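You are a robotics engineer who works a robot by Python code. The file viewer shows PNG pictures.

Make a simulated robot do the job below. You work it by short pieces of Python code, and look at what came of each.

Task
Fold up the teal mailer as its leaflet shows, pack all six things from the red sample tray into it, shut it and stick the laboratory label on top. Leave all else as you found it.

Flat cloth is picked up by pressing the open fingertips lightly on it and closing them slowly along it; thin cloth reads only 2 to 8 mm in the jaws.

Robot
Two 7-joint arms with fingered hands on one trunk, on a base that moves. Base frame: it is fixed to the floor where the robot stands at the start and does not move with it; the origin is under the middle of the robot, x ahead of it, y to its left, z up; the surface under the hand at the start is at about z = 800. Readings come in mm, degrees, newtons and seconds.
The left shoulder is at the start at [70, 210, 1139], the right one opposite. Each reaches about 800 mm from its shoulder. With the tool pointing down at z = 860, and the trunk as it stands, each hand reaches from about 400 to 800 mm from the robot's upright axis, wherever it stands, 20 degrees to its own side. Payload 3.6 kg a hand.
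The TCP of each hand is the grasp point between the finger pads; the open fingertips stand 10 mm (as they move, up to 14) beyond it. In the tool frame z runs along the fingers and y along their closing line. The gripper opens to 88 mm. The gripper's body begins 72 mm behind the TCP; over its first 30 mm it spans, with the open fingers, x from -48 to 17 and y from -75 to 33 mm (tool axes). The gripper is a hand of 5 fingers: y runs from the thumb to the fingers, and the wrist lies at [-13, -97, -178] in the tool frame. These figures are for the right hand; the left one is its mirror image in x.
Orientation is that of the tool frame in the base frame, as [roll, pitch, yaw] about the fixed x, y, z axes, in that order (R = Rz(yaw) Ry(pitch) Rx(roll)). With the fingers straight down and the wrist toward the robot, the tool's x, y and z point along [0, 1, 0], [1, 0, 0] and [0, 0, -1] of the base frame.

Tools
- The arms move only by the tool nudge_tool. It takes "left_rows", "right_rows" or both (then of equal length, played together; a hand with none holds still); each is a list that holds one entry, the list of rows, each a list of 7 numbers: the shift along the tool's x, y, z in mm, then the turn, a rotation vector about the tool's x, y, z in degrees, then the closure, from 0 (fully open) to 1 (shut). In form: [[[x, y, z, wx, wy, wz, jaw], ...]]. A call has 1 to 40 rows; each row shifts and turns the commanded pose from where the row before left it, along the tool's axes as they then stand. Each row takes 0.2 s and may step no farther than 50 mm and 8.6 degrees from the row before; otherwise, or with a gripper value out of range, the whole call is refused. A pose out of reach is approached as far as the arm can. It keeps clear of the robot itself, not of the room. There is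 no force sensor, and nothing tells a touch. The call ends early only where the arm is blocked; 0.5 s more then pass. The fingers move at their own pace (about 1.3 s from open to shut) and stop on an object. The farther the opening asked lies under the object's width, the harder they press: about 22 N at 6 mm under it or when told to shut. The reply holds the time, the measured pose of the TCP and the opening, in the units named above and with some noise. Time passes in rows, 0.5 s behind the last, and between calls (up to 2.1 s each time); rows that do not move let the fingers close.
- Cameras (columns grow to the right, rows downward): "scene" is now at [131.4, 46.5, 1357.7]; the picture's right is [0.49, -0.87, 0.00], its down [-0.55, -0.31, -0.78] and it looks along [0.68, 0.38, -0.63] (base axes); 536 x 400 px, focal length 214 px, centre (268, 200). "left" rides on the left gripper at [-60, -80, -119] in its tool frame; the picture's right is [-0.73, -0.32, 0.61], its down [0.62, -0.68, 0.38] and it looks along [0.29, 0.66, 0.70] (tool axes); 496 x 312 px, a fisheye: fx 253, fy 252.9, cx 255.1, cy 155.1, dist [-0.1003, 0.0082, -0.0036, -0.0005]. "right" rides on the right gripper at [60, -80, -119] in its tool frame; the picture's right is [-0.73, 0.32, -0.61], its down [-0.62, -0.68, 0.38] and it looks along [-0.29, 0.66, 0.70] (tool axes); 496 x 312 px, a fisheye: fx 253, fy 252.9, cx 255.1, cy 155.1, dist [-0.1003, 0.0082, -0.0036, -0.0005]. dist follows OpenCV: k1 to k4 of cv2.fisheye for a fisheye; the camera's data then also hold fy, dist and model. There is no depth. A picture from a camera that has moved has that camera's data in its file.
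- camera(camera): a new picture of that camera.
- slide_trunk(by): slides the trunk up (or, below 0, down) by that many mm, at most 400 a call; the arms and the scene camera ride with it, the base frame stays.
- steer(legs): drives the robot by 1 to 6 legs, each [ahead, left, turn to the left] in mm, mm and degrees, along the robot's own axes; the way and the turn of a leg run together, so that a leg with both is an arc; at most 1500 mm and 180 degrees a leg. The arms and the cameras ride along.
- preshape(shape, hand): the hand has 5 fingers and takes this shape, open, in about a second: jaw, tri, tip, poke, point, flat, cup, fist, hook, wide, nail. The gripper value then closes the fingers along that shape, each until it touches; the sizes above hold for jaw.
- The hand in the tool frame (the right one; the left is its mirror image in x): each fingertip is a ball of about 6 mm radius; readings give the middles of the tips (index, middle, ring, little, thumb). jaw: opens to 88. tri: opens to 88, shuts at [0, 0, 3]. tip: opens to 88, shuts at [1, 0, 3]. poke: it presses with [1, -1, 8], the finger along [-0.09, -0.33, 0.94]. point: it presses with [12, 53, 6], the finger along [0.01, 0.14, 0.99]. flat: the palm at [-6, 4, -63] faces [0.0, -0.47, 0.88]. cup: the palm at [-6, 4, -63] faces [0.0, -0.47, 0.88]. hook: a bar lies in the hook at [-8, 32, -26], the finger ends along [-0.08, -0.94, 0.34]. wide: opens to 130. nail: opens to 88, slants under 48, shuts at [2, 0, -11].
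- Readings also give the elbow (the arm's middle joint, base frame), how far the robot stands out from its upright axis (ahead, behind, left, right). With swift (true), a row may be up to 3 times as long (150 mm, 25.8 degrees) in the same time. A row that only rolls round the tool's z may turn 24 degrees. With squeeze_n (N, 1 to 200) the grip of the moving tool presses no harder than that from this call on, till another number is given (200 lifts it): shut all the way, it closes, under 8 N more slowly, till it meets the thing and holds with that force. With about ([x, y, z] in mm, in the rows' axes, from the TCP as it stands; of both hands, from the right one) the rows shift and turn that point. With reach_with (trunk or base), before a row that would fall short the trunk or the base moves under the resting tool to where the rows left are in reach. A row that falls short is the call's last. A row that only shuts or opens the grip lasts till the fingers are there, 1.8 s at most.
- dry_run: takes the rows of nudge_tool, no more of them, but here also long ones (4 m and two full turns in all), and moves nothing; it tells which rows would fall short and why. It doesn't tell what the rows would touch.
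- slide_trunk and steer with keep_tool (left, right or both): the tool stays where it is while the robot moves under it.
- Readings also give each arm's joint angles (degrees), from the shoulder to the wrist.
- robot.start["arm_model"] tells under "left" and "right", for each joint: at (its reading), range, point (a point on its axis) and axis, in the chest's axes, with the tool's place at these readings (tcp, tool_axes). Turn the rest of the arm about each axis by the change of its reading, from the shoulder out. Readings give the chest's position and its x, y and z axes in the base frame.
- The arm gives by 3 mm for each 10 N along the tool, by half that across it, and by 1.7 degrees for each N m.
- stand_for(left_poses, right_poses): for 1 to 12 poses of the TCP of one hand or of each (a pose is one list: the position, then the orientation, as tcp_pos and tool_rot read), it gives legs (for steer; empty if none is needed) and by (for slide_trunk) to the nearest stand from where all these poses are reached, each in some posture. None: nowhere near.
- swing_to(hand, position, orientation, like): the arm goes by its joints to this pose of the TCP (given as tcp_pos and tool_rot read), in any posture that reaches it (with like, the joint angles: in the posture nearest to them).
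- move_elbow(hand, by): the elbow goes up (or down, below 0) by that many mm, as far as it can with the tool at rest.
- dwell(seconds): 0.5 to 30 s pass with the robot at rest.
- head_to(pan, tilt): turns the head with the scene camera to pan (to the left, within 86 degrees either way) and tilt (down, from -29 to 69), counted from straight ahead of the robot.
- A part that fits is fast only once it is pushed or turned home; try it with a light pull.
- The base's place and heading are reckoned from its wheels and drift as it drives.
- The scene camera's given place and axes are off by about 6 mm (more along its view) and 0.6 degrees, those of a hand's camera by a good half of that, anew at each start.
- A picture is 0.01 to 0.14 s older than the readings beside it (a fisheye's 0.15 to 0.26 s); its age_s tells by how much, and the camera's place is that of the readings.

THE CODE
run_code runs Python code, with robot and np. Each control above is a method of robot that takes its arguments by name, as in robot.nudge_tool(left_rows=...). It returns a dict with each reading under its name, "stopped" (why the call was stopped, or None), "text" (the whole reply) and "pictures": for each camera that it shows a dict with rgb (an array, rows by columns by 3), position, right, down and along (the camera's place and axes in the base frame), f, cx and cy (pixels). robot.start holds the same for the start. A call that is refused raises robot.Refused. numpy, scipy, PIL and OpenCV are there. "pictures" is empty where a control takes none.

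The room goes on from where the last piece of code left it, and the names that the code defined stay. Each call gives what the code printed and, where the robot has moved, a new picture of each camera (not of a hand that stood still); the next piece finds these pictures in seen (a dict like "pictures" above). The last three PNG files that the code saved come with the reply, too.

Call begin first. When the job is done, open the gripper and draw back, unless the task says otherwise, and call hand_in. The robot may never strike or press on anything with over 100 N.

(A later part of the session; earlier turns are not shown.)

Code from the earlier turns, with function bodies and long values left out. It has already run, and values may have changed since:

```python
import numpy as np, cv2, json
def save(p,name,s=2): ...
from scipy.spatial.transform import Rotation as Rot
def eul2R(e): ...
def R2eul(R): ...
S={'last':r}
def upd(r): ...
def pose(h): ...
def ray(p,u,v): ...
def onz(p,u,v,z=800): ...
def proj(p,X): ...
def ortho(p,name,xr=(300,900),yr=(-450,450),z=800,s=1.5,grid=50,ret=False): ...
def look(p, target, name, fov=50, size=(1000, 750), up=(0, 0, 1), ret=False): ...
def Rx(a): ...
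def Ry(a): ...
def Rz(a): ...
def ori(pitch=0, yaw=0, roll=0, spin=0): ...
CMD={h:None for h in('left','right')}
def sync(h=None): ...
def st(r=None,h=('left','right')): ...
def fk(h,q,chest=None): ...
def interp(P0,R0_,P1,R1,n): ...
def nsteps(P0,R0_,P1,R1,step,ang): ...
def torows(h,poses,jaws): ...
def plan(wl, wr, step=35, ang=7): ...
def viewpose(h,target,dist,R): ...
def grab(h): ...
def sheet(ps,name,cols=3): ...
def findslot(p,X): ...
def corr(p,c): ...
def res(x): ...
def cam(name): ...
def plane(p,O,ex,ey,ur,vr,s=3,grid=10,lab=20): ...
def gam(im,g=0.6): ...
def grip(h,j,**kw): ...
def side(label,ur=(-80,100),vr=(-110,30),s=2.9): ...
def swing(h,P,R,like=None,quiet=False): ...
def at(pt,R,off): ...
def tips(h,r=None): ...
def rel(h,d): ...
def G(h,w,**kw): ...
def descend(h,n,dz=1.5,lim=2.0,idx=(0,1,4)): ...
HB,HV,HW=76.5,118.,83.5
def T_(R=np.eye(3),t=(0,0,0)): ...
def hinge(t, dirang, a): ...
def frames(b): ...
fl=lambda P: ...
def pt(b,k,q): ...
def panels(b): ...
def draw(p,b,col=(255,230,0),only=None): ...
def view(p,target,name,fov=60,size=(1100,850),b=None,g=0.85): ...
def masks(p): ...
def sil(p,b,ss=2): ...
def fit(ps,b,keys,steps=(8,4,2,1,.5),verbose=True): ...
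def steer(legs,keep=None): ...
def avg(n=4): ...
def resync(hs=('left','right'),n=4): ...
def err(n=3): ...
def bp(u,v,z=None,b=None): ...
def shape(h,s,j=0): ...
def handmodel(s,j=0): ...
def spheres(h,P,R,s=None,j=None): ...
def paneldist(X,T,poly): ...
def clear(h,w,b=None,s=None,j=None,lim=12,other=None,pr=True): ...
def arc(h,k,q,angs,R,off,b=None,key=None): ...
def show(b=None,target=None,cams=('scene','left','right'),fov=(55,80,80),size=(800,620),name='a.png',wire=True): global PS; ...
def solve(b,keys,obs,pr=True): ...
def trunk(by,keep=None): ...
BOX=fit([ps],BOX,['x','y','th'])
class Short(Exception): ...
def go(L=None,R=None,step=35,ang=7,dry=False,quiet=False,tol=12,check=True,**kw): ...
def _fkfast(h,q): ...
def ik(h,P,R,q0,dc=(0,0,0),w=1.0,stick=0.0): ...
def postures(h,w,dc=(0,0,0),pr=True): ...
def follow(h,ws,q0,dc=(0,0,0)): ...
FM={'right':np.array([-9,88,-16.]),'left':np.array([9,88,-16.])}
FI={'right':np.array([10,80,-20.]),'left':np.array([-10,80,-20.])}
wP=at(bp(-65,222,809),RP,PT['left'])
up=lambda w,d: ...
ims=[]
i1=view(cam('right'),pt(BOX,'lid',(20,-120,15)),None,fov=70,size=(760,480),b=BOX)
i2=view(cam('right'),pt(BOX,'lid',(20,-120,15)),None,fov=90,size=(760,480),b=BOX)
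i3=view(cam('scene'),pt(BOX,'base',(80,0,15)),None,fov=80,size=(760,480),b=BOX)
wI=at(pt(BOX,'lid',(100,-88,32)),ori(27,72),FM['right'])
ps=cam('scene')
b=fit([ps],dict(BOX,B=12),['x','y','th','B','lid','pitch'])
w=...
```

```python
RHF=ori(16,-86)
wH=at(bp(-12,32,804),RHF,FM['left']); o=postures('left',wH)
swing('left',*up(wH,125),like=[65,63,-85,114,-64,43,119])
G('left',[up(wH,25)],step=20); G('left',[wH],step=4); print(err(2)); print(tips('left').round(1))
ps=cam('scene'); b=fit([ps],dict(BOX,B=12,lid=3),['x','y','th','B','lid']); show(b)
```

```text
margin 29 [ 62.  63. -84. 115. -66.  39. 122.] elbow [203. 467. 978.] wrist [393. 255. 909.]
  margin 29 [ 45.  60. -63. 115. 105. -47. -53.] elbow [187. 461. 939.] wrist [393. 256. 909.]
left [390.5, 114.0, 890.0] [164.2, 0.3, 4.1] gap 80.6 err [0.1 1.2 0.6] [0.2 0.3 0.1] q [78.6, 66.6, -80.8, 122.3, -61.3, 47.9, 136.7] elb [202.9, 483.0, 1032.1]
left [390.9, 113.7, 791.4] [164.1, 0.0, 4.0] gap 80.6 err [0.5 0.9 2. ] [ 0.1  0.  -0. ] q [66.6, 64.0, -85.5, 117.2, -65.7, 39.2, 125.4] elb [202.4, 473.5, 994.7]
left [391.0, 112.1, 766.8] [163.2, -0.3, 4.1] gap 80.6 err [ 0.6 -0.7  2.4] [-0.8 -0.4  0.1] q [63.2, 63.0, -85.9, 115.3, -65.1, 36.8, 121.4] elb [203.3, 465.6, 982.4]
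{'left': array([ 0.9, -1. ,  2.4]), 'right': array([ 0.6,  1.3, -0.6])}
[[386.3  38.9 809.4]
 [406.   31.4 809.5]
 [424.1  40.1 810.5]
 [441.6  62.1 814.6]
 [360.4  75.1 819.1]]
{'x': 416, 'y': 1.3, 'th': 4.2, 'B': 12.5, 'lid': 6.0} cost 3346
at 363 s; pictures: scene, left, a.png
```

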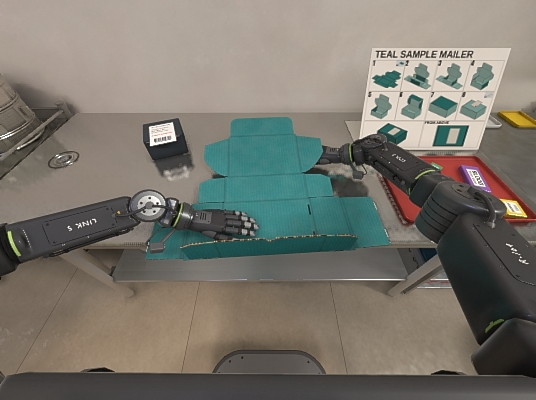

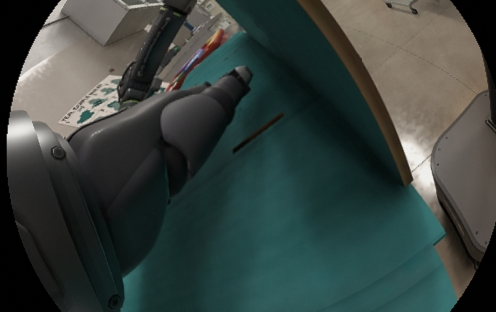

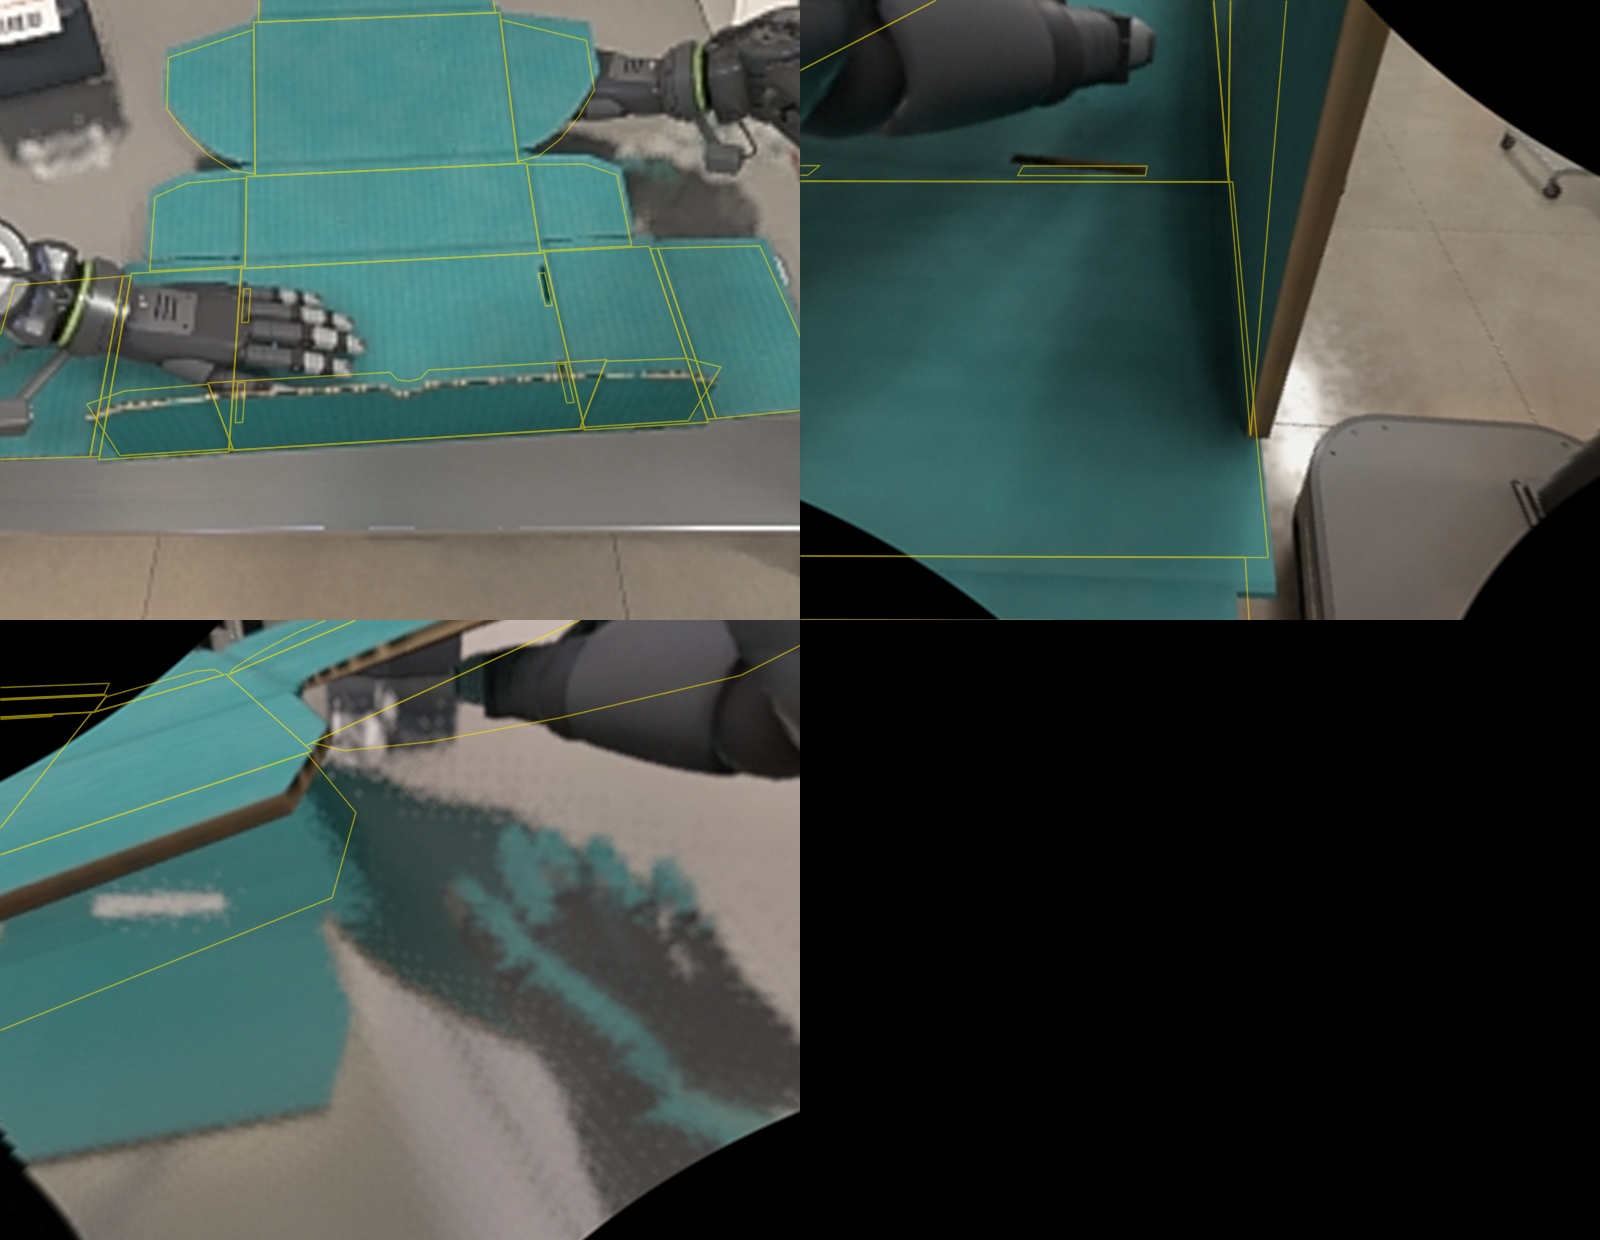

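```python
G('left',[up(wH,22)],step=6)
wH=at(bp(26,15,801.5),RHF,FM['left']); clear('left',wH,dict(BOX,B=95,lid=15),lim=20)
G('left',[up(wH,32)],step=12); G('left',[wH],step=4); print(err(2)); print(tips('left').round(1))
ps=cam('scene'); b=fit([ps],dict(BOX,B=14,lid=6),['x','y','th','B','lid']); show(b)
```

```text
left [390.1, 111.9, 787.4] [164.2, 0.0, 3.9] gap 0.1 err [-0.3 -0.9  1. ] [ 0.2  0.  -0.1] q [66.0, 63.8, -85.5, 117.4, -66.3, 38.8, 125.6] elb [200.1, 470.4, 992.9]
[(-6.8, 'base', 'f1'), (-6.0, 'table', 'f1'), (-4.6, 'base', 'f2'), (-3.9, 'base', 'f0'), (0.0, 'base', 'f3'), (4.7, 'base', 'th'), (5.1, 'BL', 'wrist')]
left [430.0, 97.9, 793.5] [164.2, 0.0, 3.9] gap 0.1 err [ 0.6 -0.4 -0.4] [ 0.2  0.  -0.1] q [68.0, 57.1, -83.9, 109.0, -64.3, 42.2, 125.2] elb [235.8, 450.1, 991.0]
left [430.3, 99.0, 764.9] [163.2, -0.1, 4.1] gap 0.1 err [0.9 0.7 3. ] [-0.8 -0.2  0.1] q [64.0, 56.2, -84.1, 106.6, -63.6, 39.9, 120.3] elb [232.4, 446.8, 974.1]
{'left': array([1. , 0.5, 3.2]), 'right': array([ 2. ,  1. , -1.9])}
[[425.1  26.2 808.6]
 [445.5  19.4 807.3]
 [462.5  27.6 807.9]
 [479.5  49.5 814.7]
 [399.5  62.1 817.7]]
{'x': 414, 'y': 4.3, 'th': 3.6, 'B': 12, 'lid': 7} cost 2828
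at 369 s; pictures: scene, left, a.png
```

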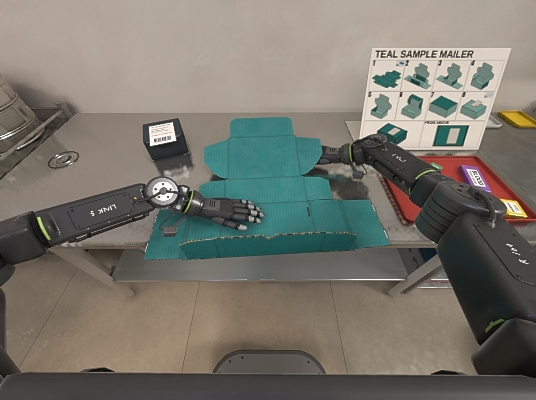

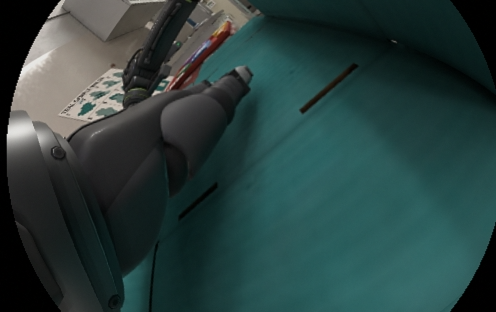

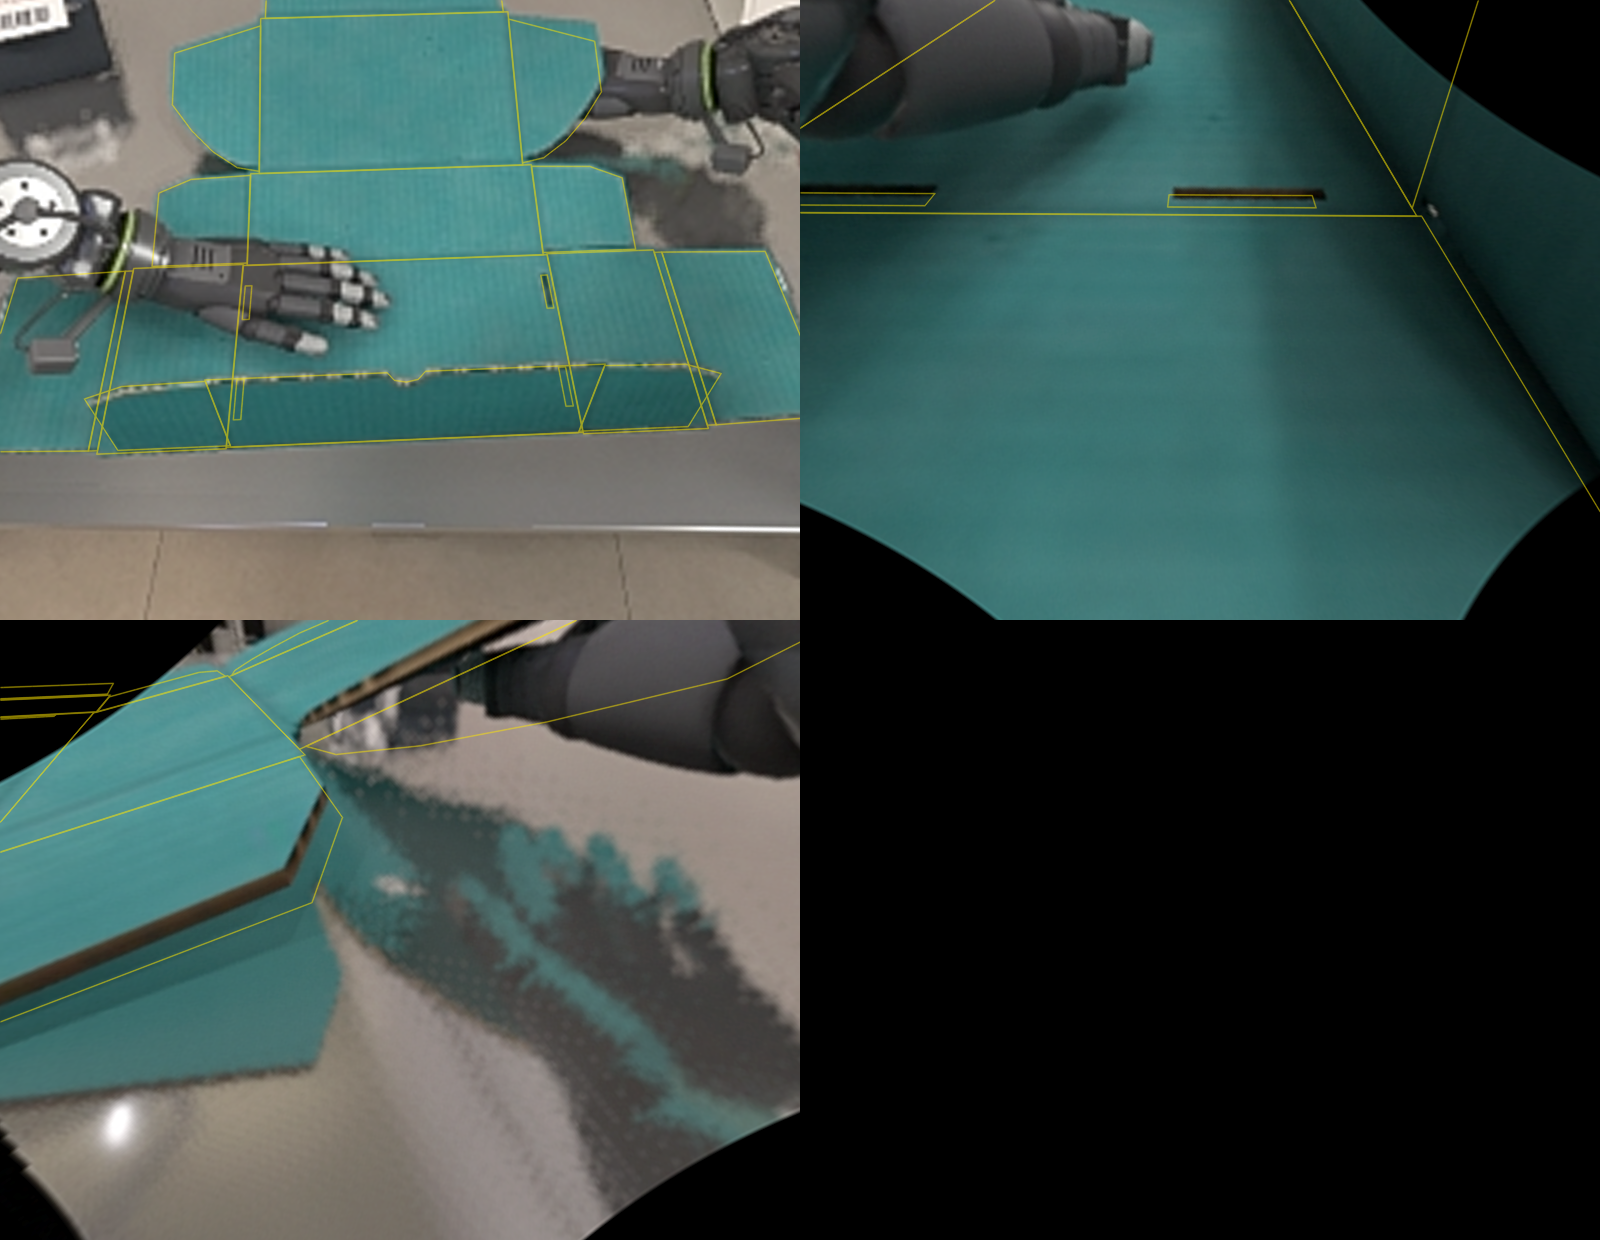

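```python
BOX.update(x=414,y=4.3,th=3.6,B=14,lid=7)
def hp(phi,rad,v,b=None):  # point on a circle round the back crease
    return pt(b or BOX,'base',(HB+rad*np.cos(np.radians(phi)),v,rad*np.sin(np.radians(phi))))
def wlift(phi,rad=172,v=-88):
    t=np.clip((phi-12)/30,0,1); roll=np.clip(0.6*(phi-20),0,45)
    R=Rz(BOX['th'])@Ry(-roll)@ori(27+9*t,68+10*t)
    return at(hp(phi,rad,v),R,FI['right'])
print(tips('right')[0], hp(12,172,-88))
ws=[wlift(p_) for p_ in(14,22,32,42,55,70,85,95)]
follow('right',ws,S['last']['right_joint angles'])
for p_,w in zip((14,22,32,42,55,70,85,95),ws): clear('right',w,dict(BOX,B=p_-5,lid=15,DR=15))
```

```text
[664.4 -71.2 827.7] [663.8 -68.2 836.8]
  e 0.0 m 23 [ 73.  26. -84.  37. -30.  58.  89.] elb [ 332. -321.  973.] wr [ 614. -294.  901.]
  e 0.0 m 20 [ 74.  26. -85.  37. -26.  61.  87.] elb [ 332. -325.  980.] wr [ 616. -299.  913.]
  e 0.0 m 20 [ 75.  29. -84.  42. -22.  61.  79.] elb [ 327. -338.  984.] wr [ 612. -304.  923.]
  e 0.0 m 19 [ 75.  32. -83.  46. -19.  62.  73.] elb [ 322. -351.  987.] wr [ 607. -308.  933.]
  e 0.0 m 27 [ 73.  41. -78.  64. -22.  54.  71.] elb [ 297. -392.  987.] wr [ 576. -310.  954.]
  e 0.0 m 34 [ 68.  49. -72.  80. -26.  47.  68.] elb [ 265. -427.  981.] wr [ 534. -312.  970.]
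  e 0.0 m 40 [ 61.  55. -64.  93. -27.  41.  62.] elb [ 231. -452.  972.] wr [ 490. -315.  974.]
  e 0.0 m 43 [ 55.  59. -59. 101. -27.  38.  56.] elb [ 208. -465.  964.] wr [ 460. -317.  970.]
[(-14.6, 'DR', 'palm'), (-8.4, 'DR', 'thb'), (-7.2, 'DR', 'f0'), (-7.2, 'DR', 'th'), (-6.3, 'lid', 'f0'), (-4.3, 'DR', 'f1'), (1.4, 'lid', 'f1')]
[(-13.2, 'DR', 'palm'), (-7.2, 'DR', 'th'), (-7.2, 'DR', 'thb'), (-6.7, 'DR', 'f0'), (-5.5, 'lid', 'f0'), (0.0, 'DR', 'f1'), (3.8, 'lid', 'f1')]
[(-7.7, 'DR', 'palm'), (-7.4, 'DR', 'th'), (-4.3, 'DR', 'f0'), (-4.2, 'lid', 'f0'), (-3.0, 'DR', 'thb'), (5.7, 'DR', 'f1'), (5.9, 'lid', 'f1')]
[(-7.0, 'DR', 'th'), (-2.8, 'lid', 'f0'), (-2.7, 'DR', 'f0'), (-2.0, 'DR', 'palm'), (1.4, 'DR', 'thb'), (7.3, 'lid', 'th'), (8.1, 'DR', 'f1')]
[(-7.0, 'DR', 'th'), (-2.8, 'DR', 'f0'), (-2.8, 'lid', 'f0'), (-2.3, 'DR', 'palm'), (-0.9, 'DR', 'thb'), (8.8, 'lid', 'th'), (9.3, 'DR', 'f1')]
[(-7.3, 'DR', 'th'), (-3.5, 'DR', 'thb'), (-2.8, 'DR', 'f0'), (-2.8, 'lid', 'f0'), (-2.5, 'DR', 'palm'), (10.5, 'DR', 'f1'), (10.5, 'lid', 'f1')]
[(-7.4, 'DR', 'th'), (-5.9, 'DR', 'thb'), (-2.8, 'lid', 'f0'), (-2.7, 'DR', 'f0'), (-2.6, 'DR', 'palm'), (11.6, 'DR', 'f1'), (11.6, 'lid', 'f1')]
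[(-7.4, 'DR', 'thb'), (-6.8, 'DR', 'th'), (-2.7, 'DR', 'f0'), (-2.7, 'lid', 'f0'), (-2.6, 'DR', 'palm')]
at 369 s; pictures: none, as the robot has not moved
```

```python
go(R=ws[:5],step=9,ang=3)
ps=cam('scene'); b=fit([ps],dict(BOX,B=45,lid=15,DR=15),['x','y','th','B','lid','DR']); show(b,target=pt(BOX,'base',(60,0,80)),fov=(70,100,100))
```

```text
right [619.7, -124.8, 884.0] [139.3, 20.5, 170.7] gap 0.0 err [0.5 0.2 1.6] [ 0.1 -0.  -0. ] q [69.5, 40.3, -71.5, 64.0, -28.4, 55.2, 74.0] elb [293.0, -389.8, 979.6]
{'x': 412, 'y': 3.8, 'th': 3.0, 'B': 56.0, 'lid': 10.0, 'DR': 13} cost 2702
at 373 s; pictures: scene, right, left, a.png
```

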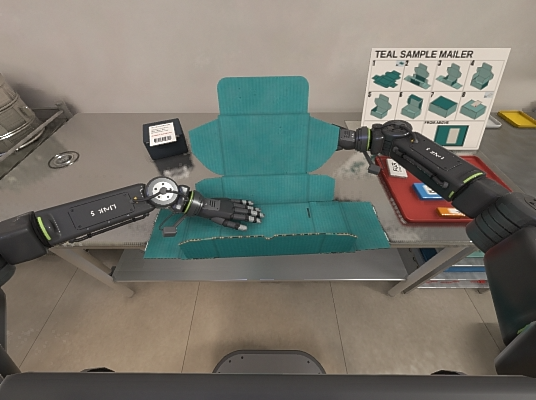

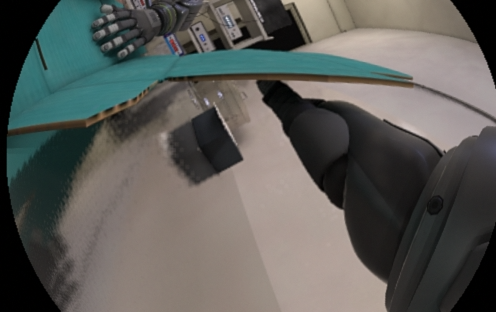

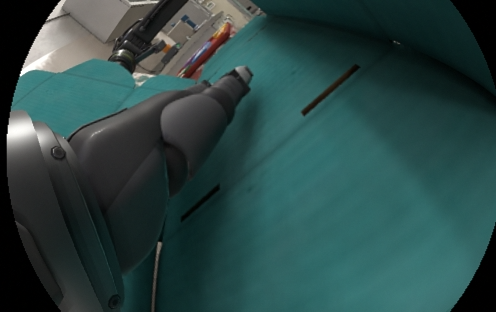

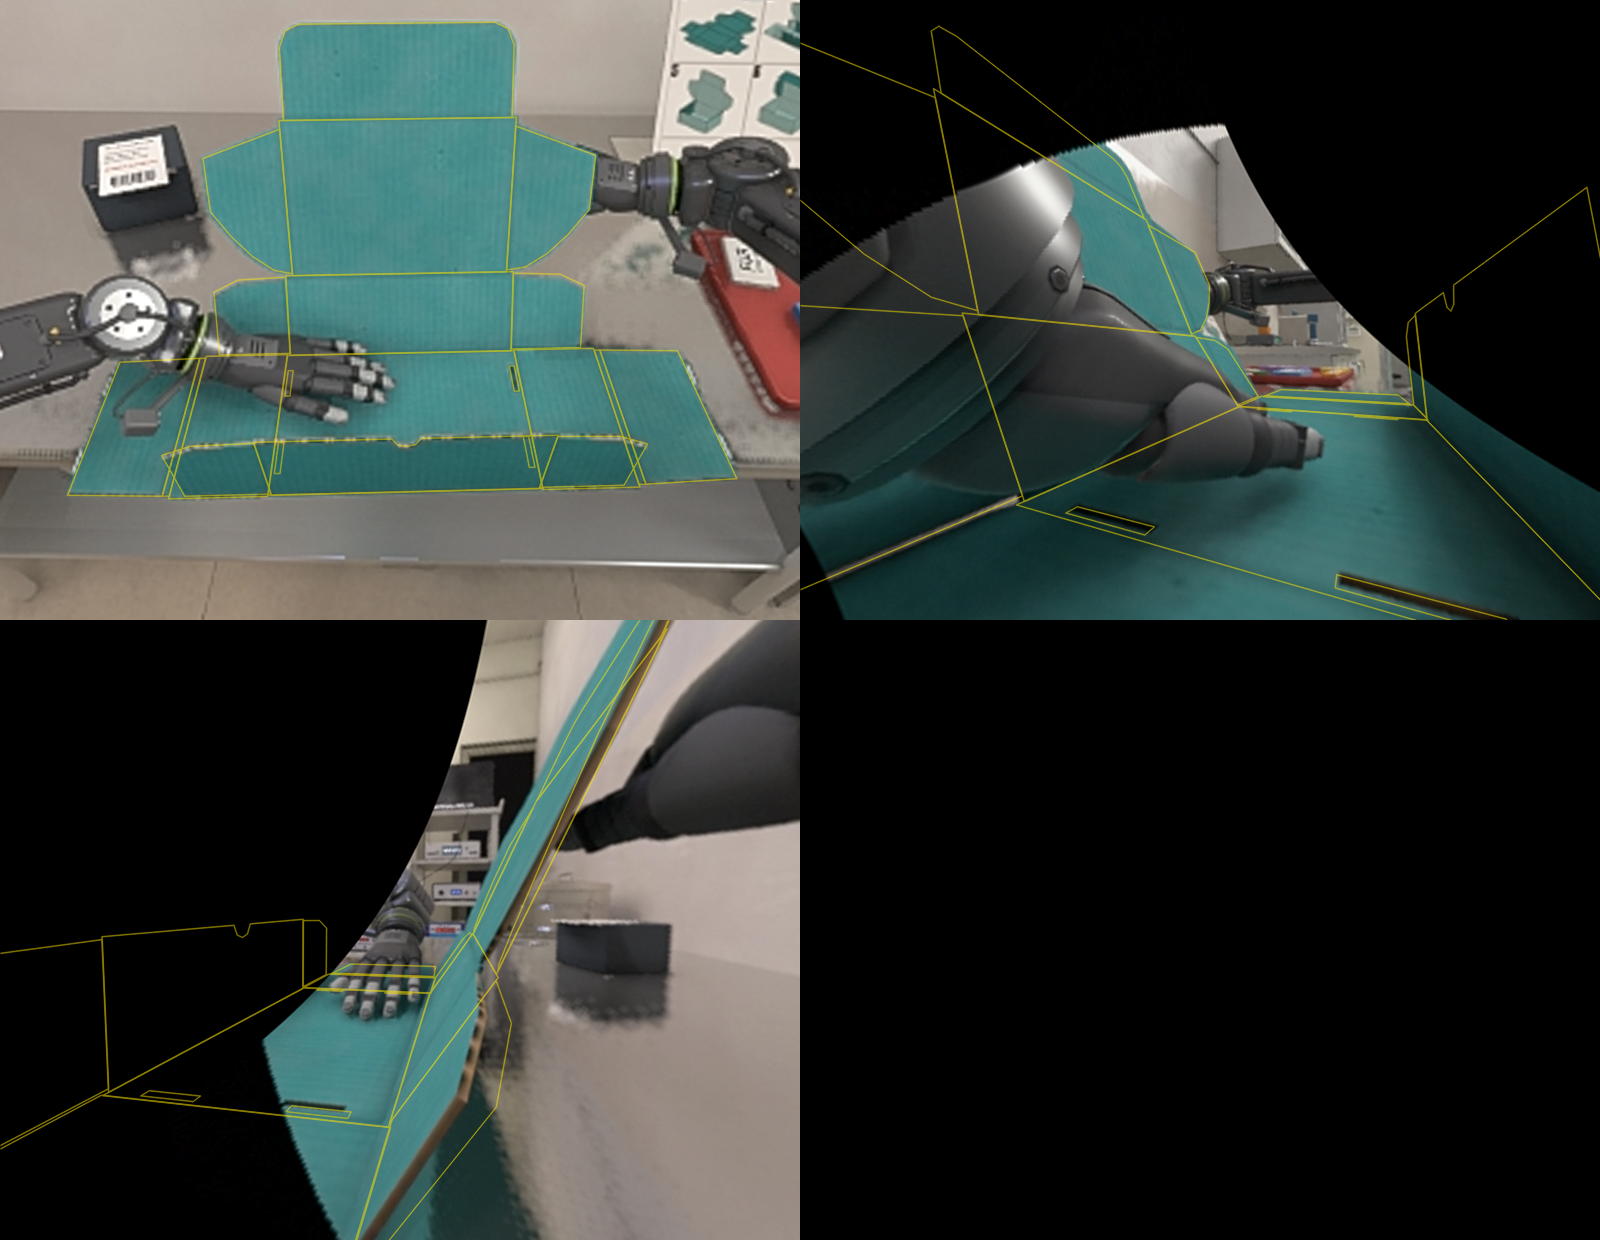

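```python
BOX.update(x=412,y=3.8,th=3.2)
clear('left',CMD['left'],dict(BOX,B=88,lid=12),lim=20)
go(R=[wlift(p_) for p_ in(62,70,77,83)],step=9,ang=3)
ps=cam('scene'); b=fit([ps],dict(BOX,B=85,lid=12,DR=15),['x','y','th','B','lid','DR'])
go(R=[wlift(p_) for p_ in(72,62,52,42)],step=9,ang=3)
ps=cam('scene'); b=fit([ps],dict(b,B=52,lid=0,DR=0),['x','y','th','B','lid','DR']); show(b,target=pt(BOX,'base',(60,0,80)),fov=(70,100,100))
BOX=b
for u,v,yw,pi in[(5,45,-80,18),(12,60,-76,18),(20,70,-72,18),(20,85,-70,20),(12,75,-76,20)]:
    w=at(bp(u,v,803),ori(pi,yw+BOX['th']),FM['left']); 
    print(u,v,yw,[(float(a),k,n) for a,k,n in clear('left',w,dict(BOX,B=128,lid=18),lim=20,pr=False) if k not in('base','table','SL')][:5])
```

```text
[(-6.8, 'base', 'f1'), (-6.0, 'table', 'f1'), (-4.6, 'base', 'f2'), (-3.9, 'base', 'f0'), (0.0, 'B', 'f3'), (0.0, 'base', 'f3'), (4.7, 'base', 'th')]
right [553.6, -130.3, 920.8] [134.7, 36.8, 168.0] gap 0.0 err [-1.3  0.  -0.2] [ 0.1  0.  -0.1] q [60.8, 55.7, -64.0, 92.8, -27.5, 41.1, 62.9] elb [228.3, -452.3, 970.0]
{'x': 411.5, 'y': 3.8, 'th': 2.3, 'B': 85, 'lid': 13, 'DR': 8.5} cost 3101
right [635.0, -125.7, 854.6] [141.4, 13.0, 170.8] gap 0.0 err [-2.1  0.   0.3] [-0.2 -0.1 -0.1] q [70.6, 33.2, -73.4, 49.7, -28.5, 62.0, 76.9] elb [311.2, -355.8, 972.8]
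{'x': 411.5, 'y': 4.3, 'th': 2.2, 'B': 52, 'lid': -5, 'DR': 7} cost 3370
5 45 -80 [(14.4, 'BL', 'palm'), (15.5, 'DL', 'wrist'), (17.1, 'BL', 'f3'), (17.7, 'B', 'palm'), (17.8, 'B', 'f3')]
12 60 -76 [(13.5, 'BL', 'palm'), (15.5, 'B', 'f3'), (15.9, 'BL', 'f3')]
20 70 -72 [(11.2, 'B', 'f3'), (11.8, 'BL', 'f3'), (11.9, 'BL', 'palm')]
20 85 -70 [(12.9, 'BL', 'f3'), (14.6, 'B', 'f3'), (15.0, 'IL', 'wrist'), (16.1, 'ML', 'thb'), (16.3, 'BL', 'palm')]
12 75 -76 [(15.0, 'IL', 'wrist'), (15.5, 'BL', 'palm'), (16.2, 'B', 'f3'), (16.3, 'BL', 'f3'), (18.2, 'ML', 'palm')]
at 379 s; pictures: scene, right, a.png
```

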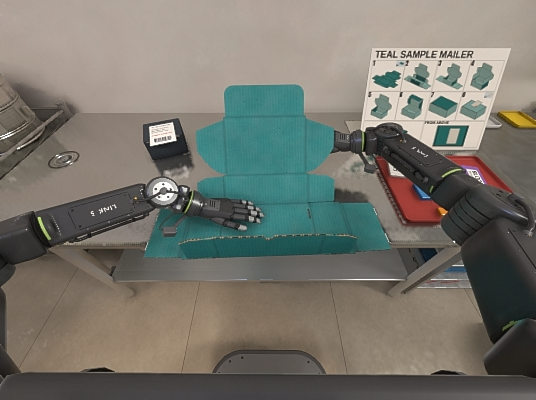

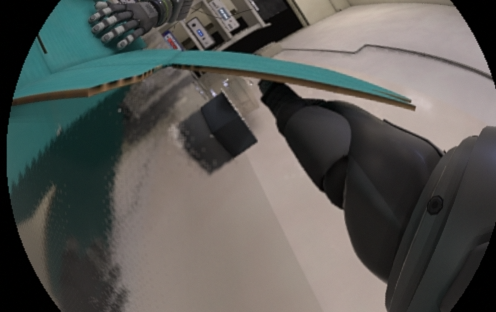

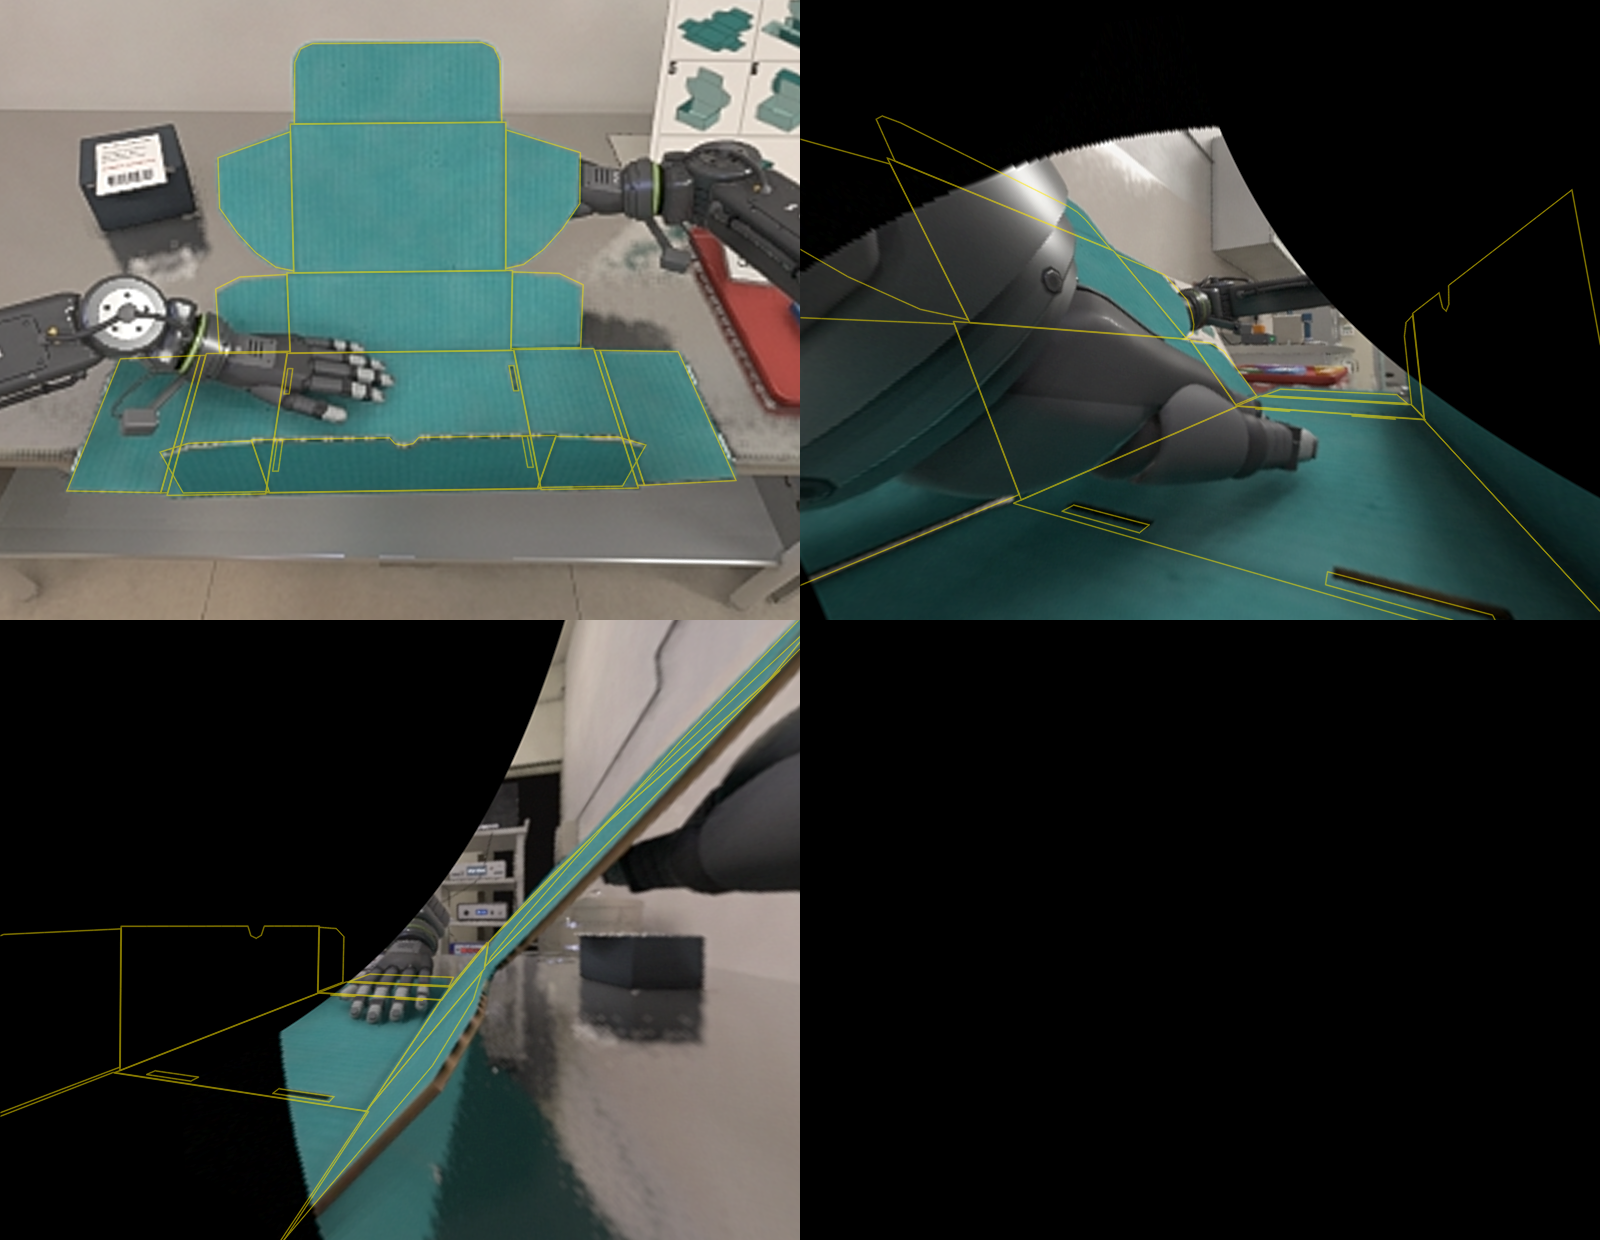

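```python
BOX.update(lid=-3,DR=2,th=2.3)
wH=at(bp(19,56,801.5),ori(18,-74+BOX['th']),FM['left'])
print([(float(a),k,n) for a,k,n in clear('left',wH,dict(BOX,B=128,lid=18),lim=20,pr=False) if k not in('base','table','SL')][:5])
G('left',[rel('left',[0,0,20])],step=6); G('left',[up(wH,20)],step=12,ang=4); G('left',[wH],step=4); print(err(2)); print(tips('left').round(1))
def wlift(phi,rad=172,v=-88):
    t=np.clip((phi-12)/30,0,1); roll=np.clip(0.62*(phi-20),0,70)
    R=Rz(BOX['th'])@Ry(-roll)@ori(27+9*t,68+10*t+np.clip((phi-60)/6,0,6))
    return at(hp(phi,rad,v),R,FI['right'])
phis=(55,70,85,95,105,115,125)
follow('right',[wlift(p_) for p_ in phis],S['last']['right_joint angles'])
for p_ in phis: clear('right',wlift(p_),dict(BOX,B=p_+2,lid=13,DR=12))
```

```text
[(11.3, 'BL', 'palm'), (11.9, 'B', 'f3'), (13.0, 'BL', 'f3'), (19.3, 'IL', 'wrist'), (19.9, 'ML', 'wrist')]
left [429.8, 96.9, 783.6] [164.1, -0.1, 4.0] gap 0.0 err [ 0.4 -1.4  1.7] [ 0.1 -0.1  0. ] q [66.6, 56.9, -84.1, 108.4, -64.6, 41.4, 123.9] elb [232.7, 449.4, 982.6]
left [396.1, 133.5, 778.4] [162.2, -0.1, 18.3] gap 0.0 err [ 1.1  0.5 -0.7] [ 0.2 -0.   0. ] q [64.2, 70.4, -88.0, 122.2, -75.9, 26.4, 138.6] elb [174.0, 488.8, 1001.5]
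left [396.6, 133.5, 762.7] [161.4, -0.2, 18.1] gap 0.0 err [1.6 0.5 3.6] [-0.5 -0.4 -0.2] q [61.4, 69.3, -88.2, 120.4, -74.7, 24.1, 134.7] elb [174.7, 485.9, 991.3]
{'left': array([1.6, 0.4, 3.6]), 'right': array([ 0.3, -0.3, -0.3])}
[[408.8  63.3 808.1]
 [430.2  60.1 807.7]
 [445.2  73.2 809.6]
 [455.6  99.  813.8]
 [374.9  91.6 816.1]]
  e 0.0 m 29 [ 71.  43. -76.  67. -24.  52.  72.] elb [ 288. -402.  984.] wr [ 566. -313.  954.]
  e 0.0 m 34 [ 68.  50. -71.  81. -26.  47.  67.] elb [ 262. -431.  983.] wr [ 530. -315.  973.]
  e 0.0 m 38 [ 64.  56. -67.  92. -28.  43.  61.] elb [ 234. -453.  981.] wr [ 493. -317.  984.]
  e 0.0 m 40 [ 60.  60. -63. 100. -29.  41.  56.] elb [ 214. -466.  979.] wr [ 467. -319.  987.]
  e 0.0 m 37 [ 53.  64. -58. 107. -28.  38.  50.] elb [ 190. -478.  972.] wr [ 436. -320.  980.]
  e 0.0 m 31 [ 44.  67. -52. 113. -26.  35.  40.] elb [ 166. -487.  967.] wr [ 407. -321.  967.]
  e 0.0 m 26 [ 35.  70. -47. 118. -22.  33.  27.] elb [ 144. -494.  963.] wr [ 380. -322.  950.]
[(-1.3, 'DR', 'th'), (4.7, 'lid', 'th'), (11.3, 'DR', 'thb'), (11.7, 'DR', 'palm')]
[(-2.5, 'DR', 'th'), (5.2, 'lid', 'th'), (10.9, 'DR', 'thb')]
[(-2.8, 'DR', 'th'), (6.4, 'lid', 'th'), (11.9, 'DR', 'thb')]
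[(-2.8, 'DR', 'th'), (7.2, 'lid', 'th')]
[(-3.6, 'DR', 'th'), (7.2, 'lid', 'th'), (12.0, 'DR', 'thb')]
[(-4.4, 'DR', 'th'), (7.1, 'lid', 'th'), (10.9, 'DR', 'thb')]
[(-5.1, 'DR', 'th'), (7.1, 'lid', 'th'), (10.0, 'DR', 'thb')]
at 385 s; pictures: scene, left
```

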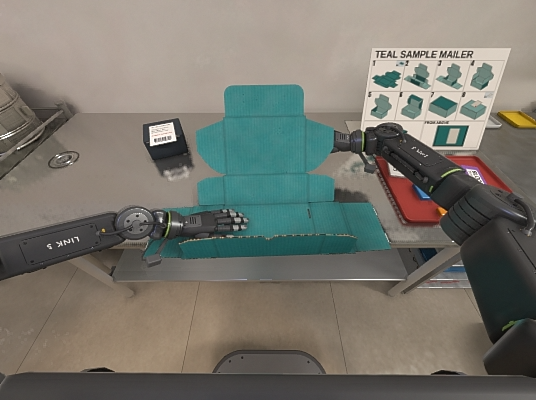

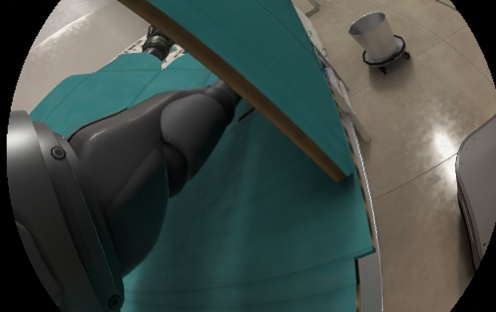

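```python
go(R=[wlift(p_) for p_ in(55,65,75,85,95,105,114)],step=9,ang=3)
ps=cam('scene'); pr=cam('right'); b=fit([ps],dict(BOX,B=115,lid=14,DR=12),['x','y','th','B','lid','DR']); show(b,target=pt(BOX,'base',(20,0,100)),fov=(80,100,100))
```

```text
right [480.0, -136.6, 929.0] [134.6, 57.5, 170.9] gap 0.0 err [ 0.2 -1.8  0.4] [-0.1  0.3 -0.3] q [46.5, 67.6, -54.1, 112.6, -24.6, 35.1, 39.7] elb [165.1, -491.9, 973.8]
{'x': 403.5, 'y': 1.8, 'th': -1.6, 'B': 115.5, 'lid': 7.5, 'DR': 3.5} cost 3078
at 390 s; pictures: scene, right, a.png
```

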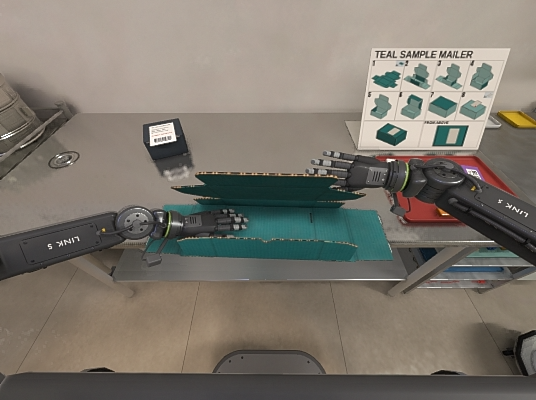

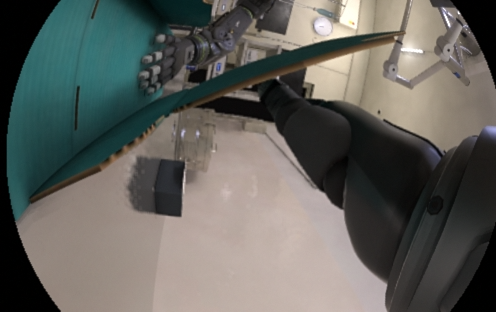

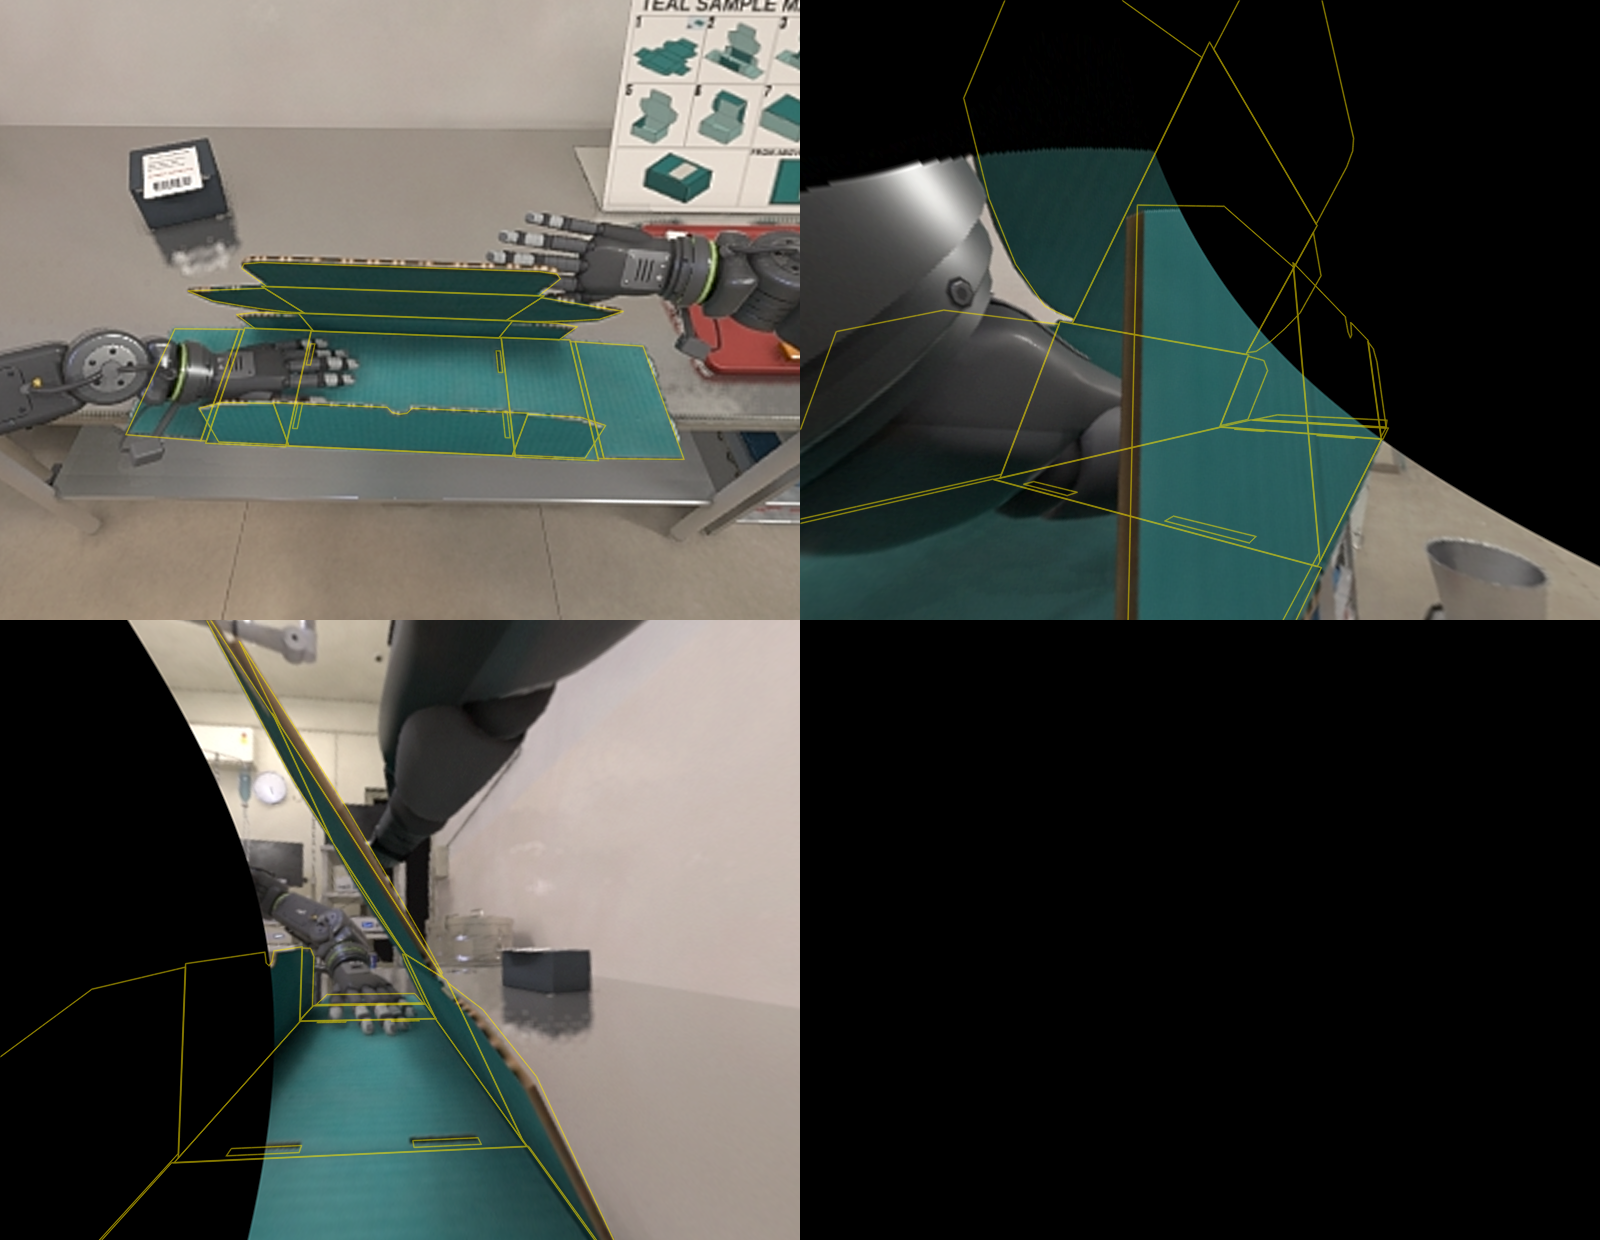

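```python
BOX=b
def loc(X,b=None):
    T=frames(b or BOX)['base']; return (np.array(X)-T[:3,3])@T[:3,:3]
def turn_about(w,O,axis,deg):
    Rr_=Rot.from_rotvec(np.array(axis)/np.linalg.norm(axis)*np.radians(deg)).as_matrix(); return (O+Rr_@(w[0]-O),Rr_@w[1])
O=bp(HB,0); ax=-frames(BOX)['base'][:3,1]
w0=CMD['right']
go(R=[turn_about(w0,O,ax,5),turn_about(w0,O,ax,10)],step=6,ang=2)
upd(robot.dwell(seconds=1))
ps=cam('scene'); b=fit([ps],dict(BOX,B=125),['x','y','th','B','lid']); i1=view(cam('right'),pt(b,'base',(40,0,90)),None,fov=100,size=(800,620),b=b)
go(R=[turn_about(w0,O,ax,a) for a in(0,-10,-20,-30,-38)],step=9,ang=3)
ps=cam('scene'); b=fit([ps],dict(b,B=90,lid=0),['x','y','th','B','lid']); i2=view(cam('right'),pt(b,'base',(40,0,90)),None,fov=100,size=(800,620),b=b)
sheet([i1,i2,view(ps,pt(b,'base',(20,0,100)),None,fov=80,size=(800,620),b=b)],'a.png',2)
```

```text
right [456.9, -133.4, 927.8] [130.5, 67.3, 167.3] gap 0.0 err [-0.6  0.8  0.5] [ 0.3  0.3 -0.2] q [38.9, 70.6, -50.3, 118.1, -18.2, 32.1, 22.3] elb [143.8, -494.4, 974.2]
{'x': 403.5, 'y': 1.8, 'th': -2.5, 'B': 126, 'lid': 15.5} cost 3272
right [556.9, -137.1, 899.2] [139.3, 19.8, 174.4] gap 0.0 err [-0.7 -0.1 -0.2] [-0.   0.1  0.2] q [68.2, 51.7, -71.7, 81.8, -27.0, 52.8, 77.1] elb [253.7, -437.4, 987.4]
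{'x': 403.5, 'y': 1.8, 'th': -2.5, 'B': 94, 'lid': -2} cost 2826
at 397 s; pictures: scene, right, a.png
```

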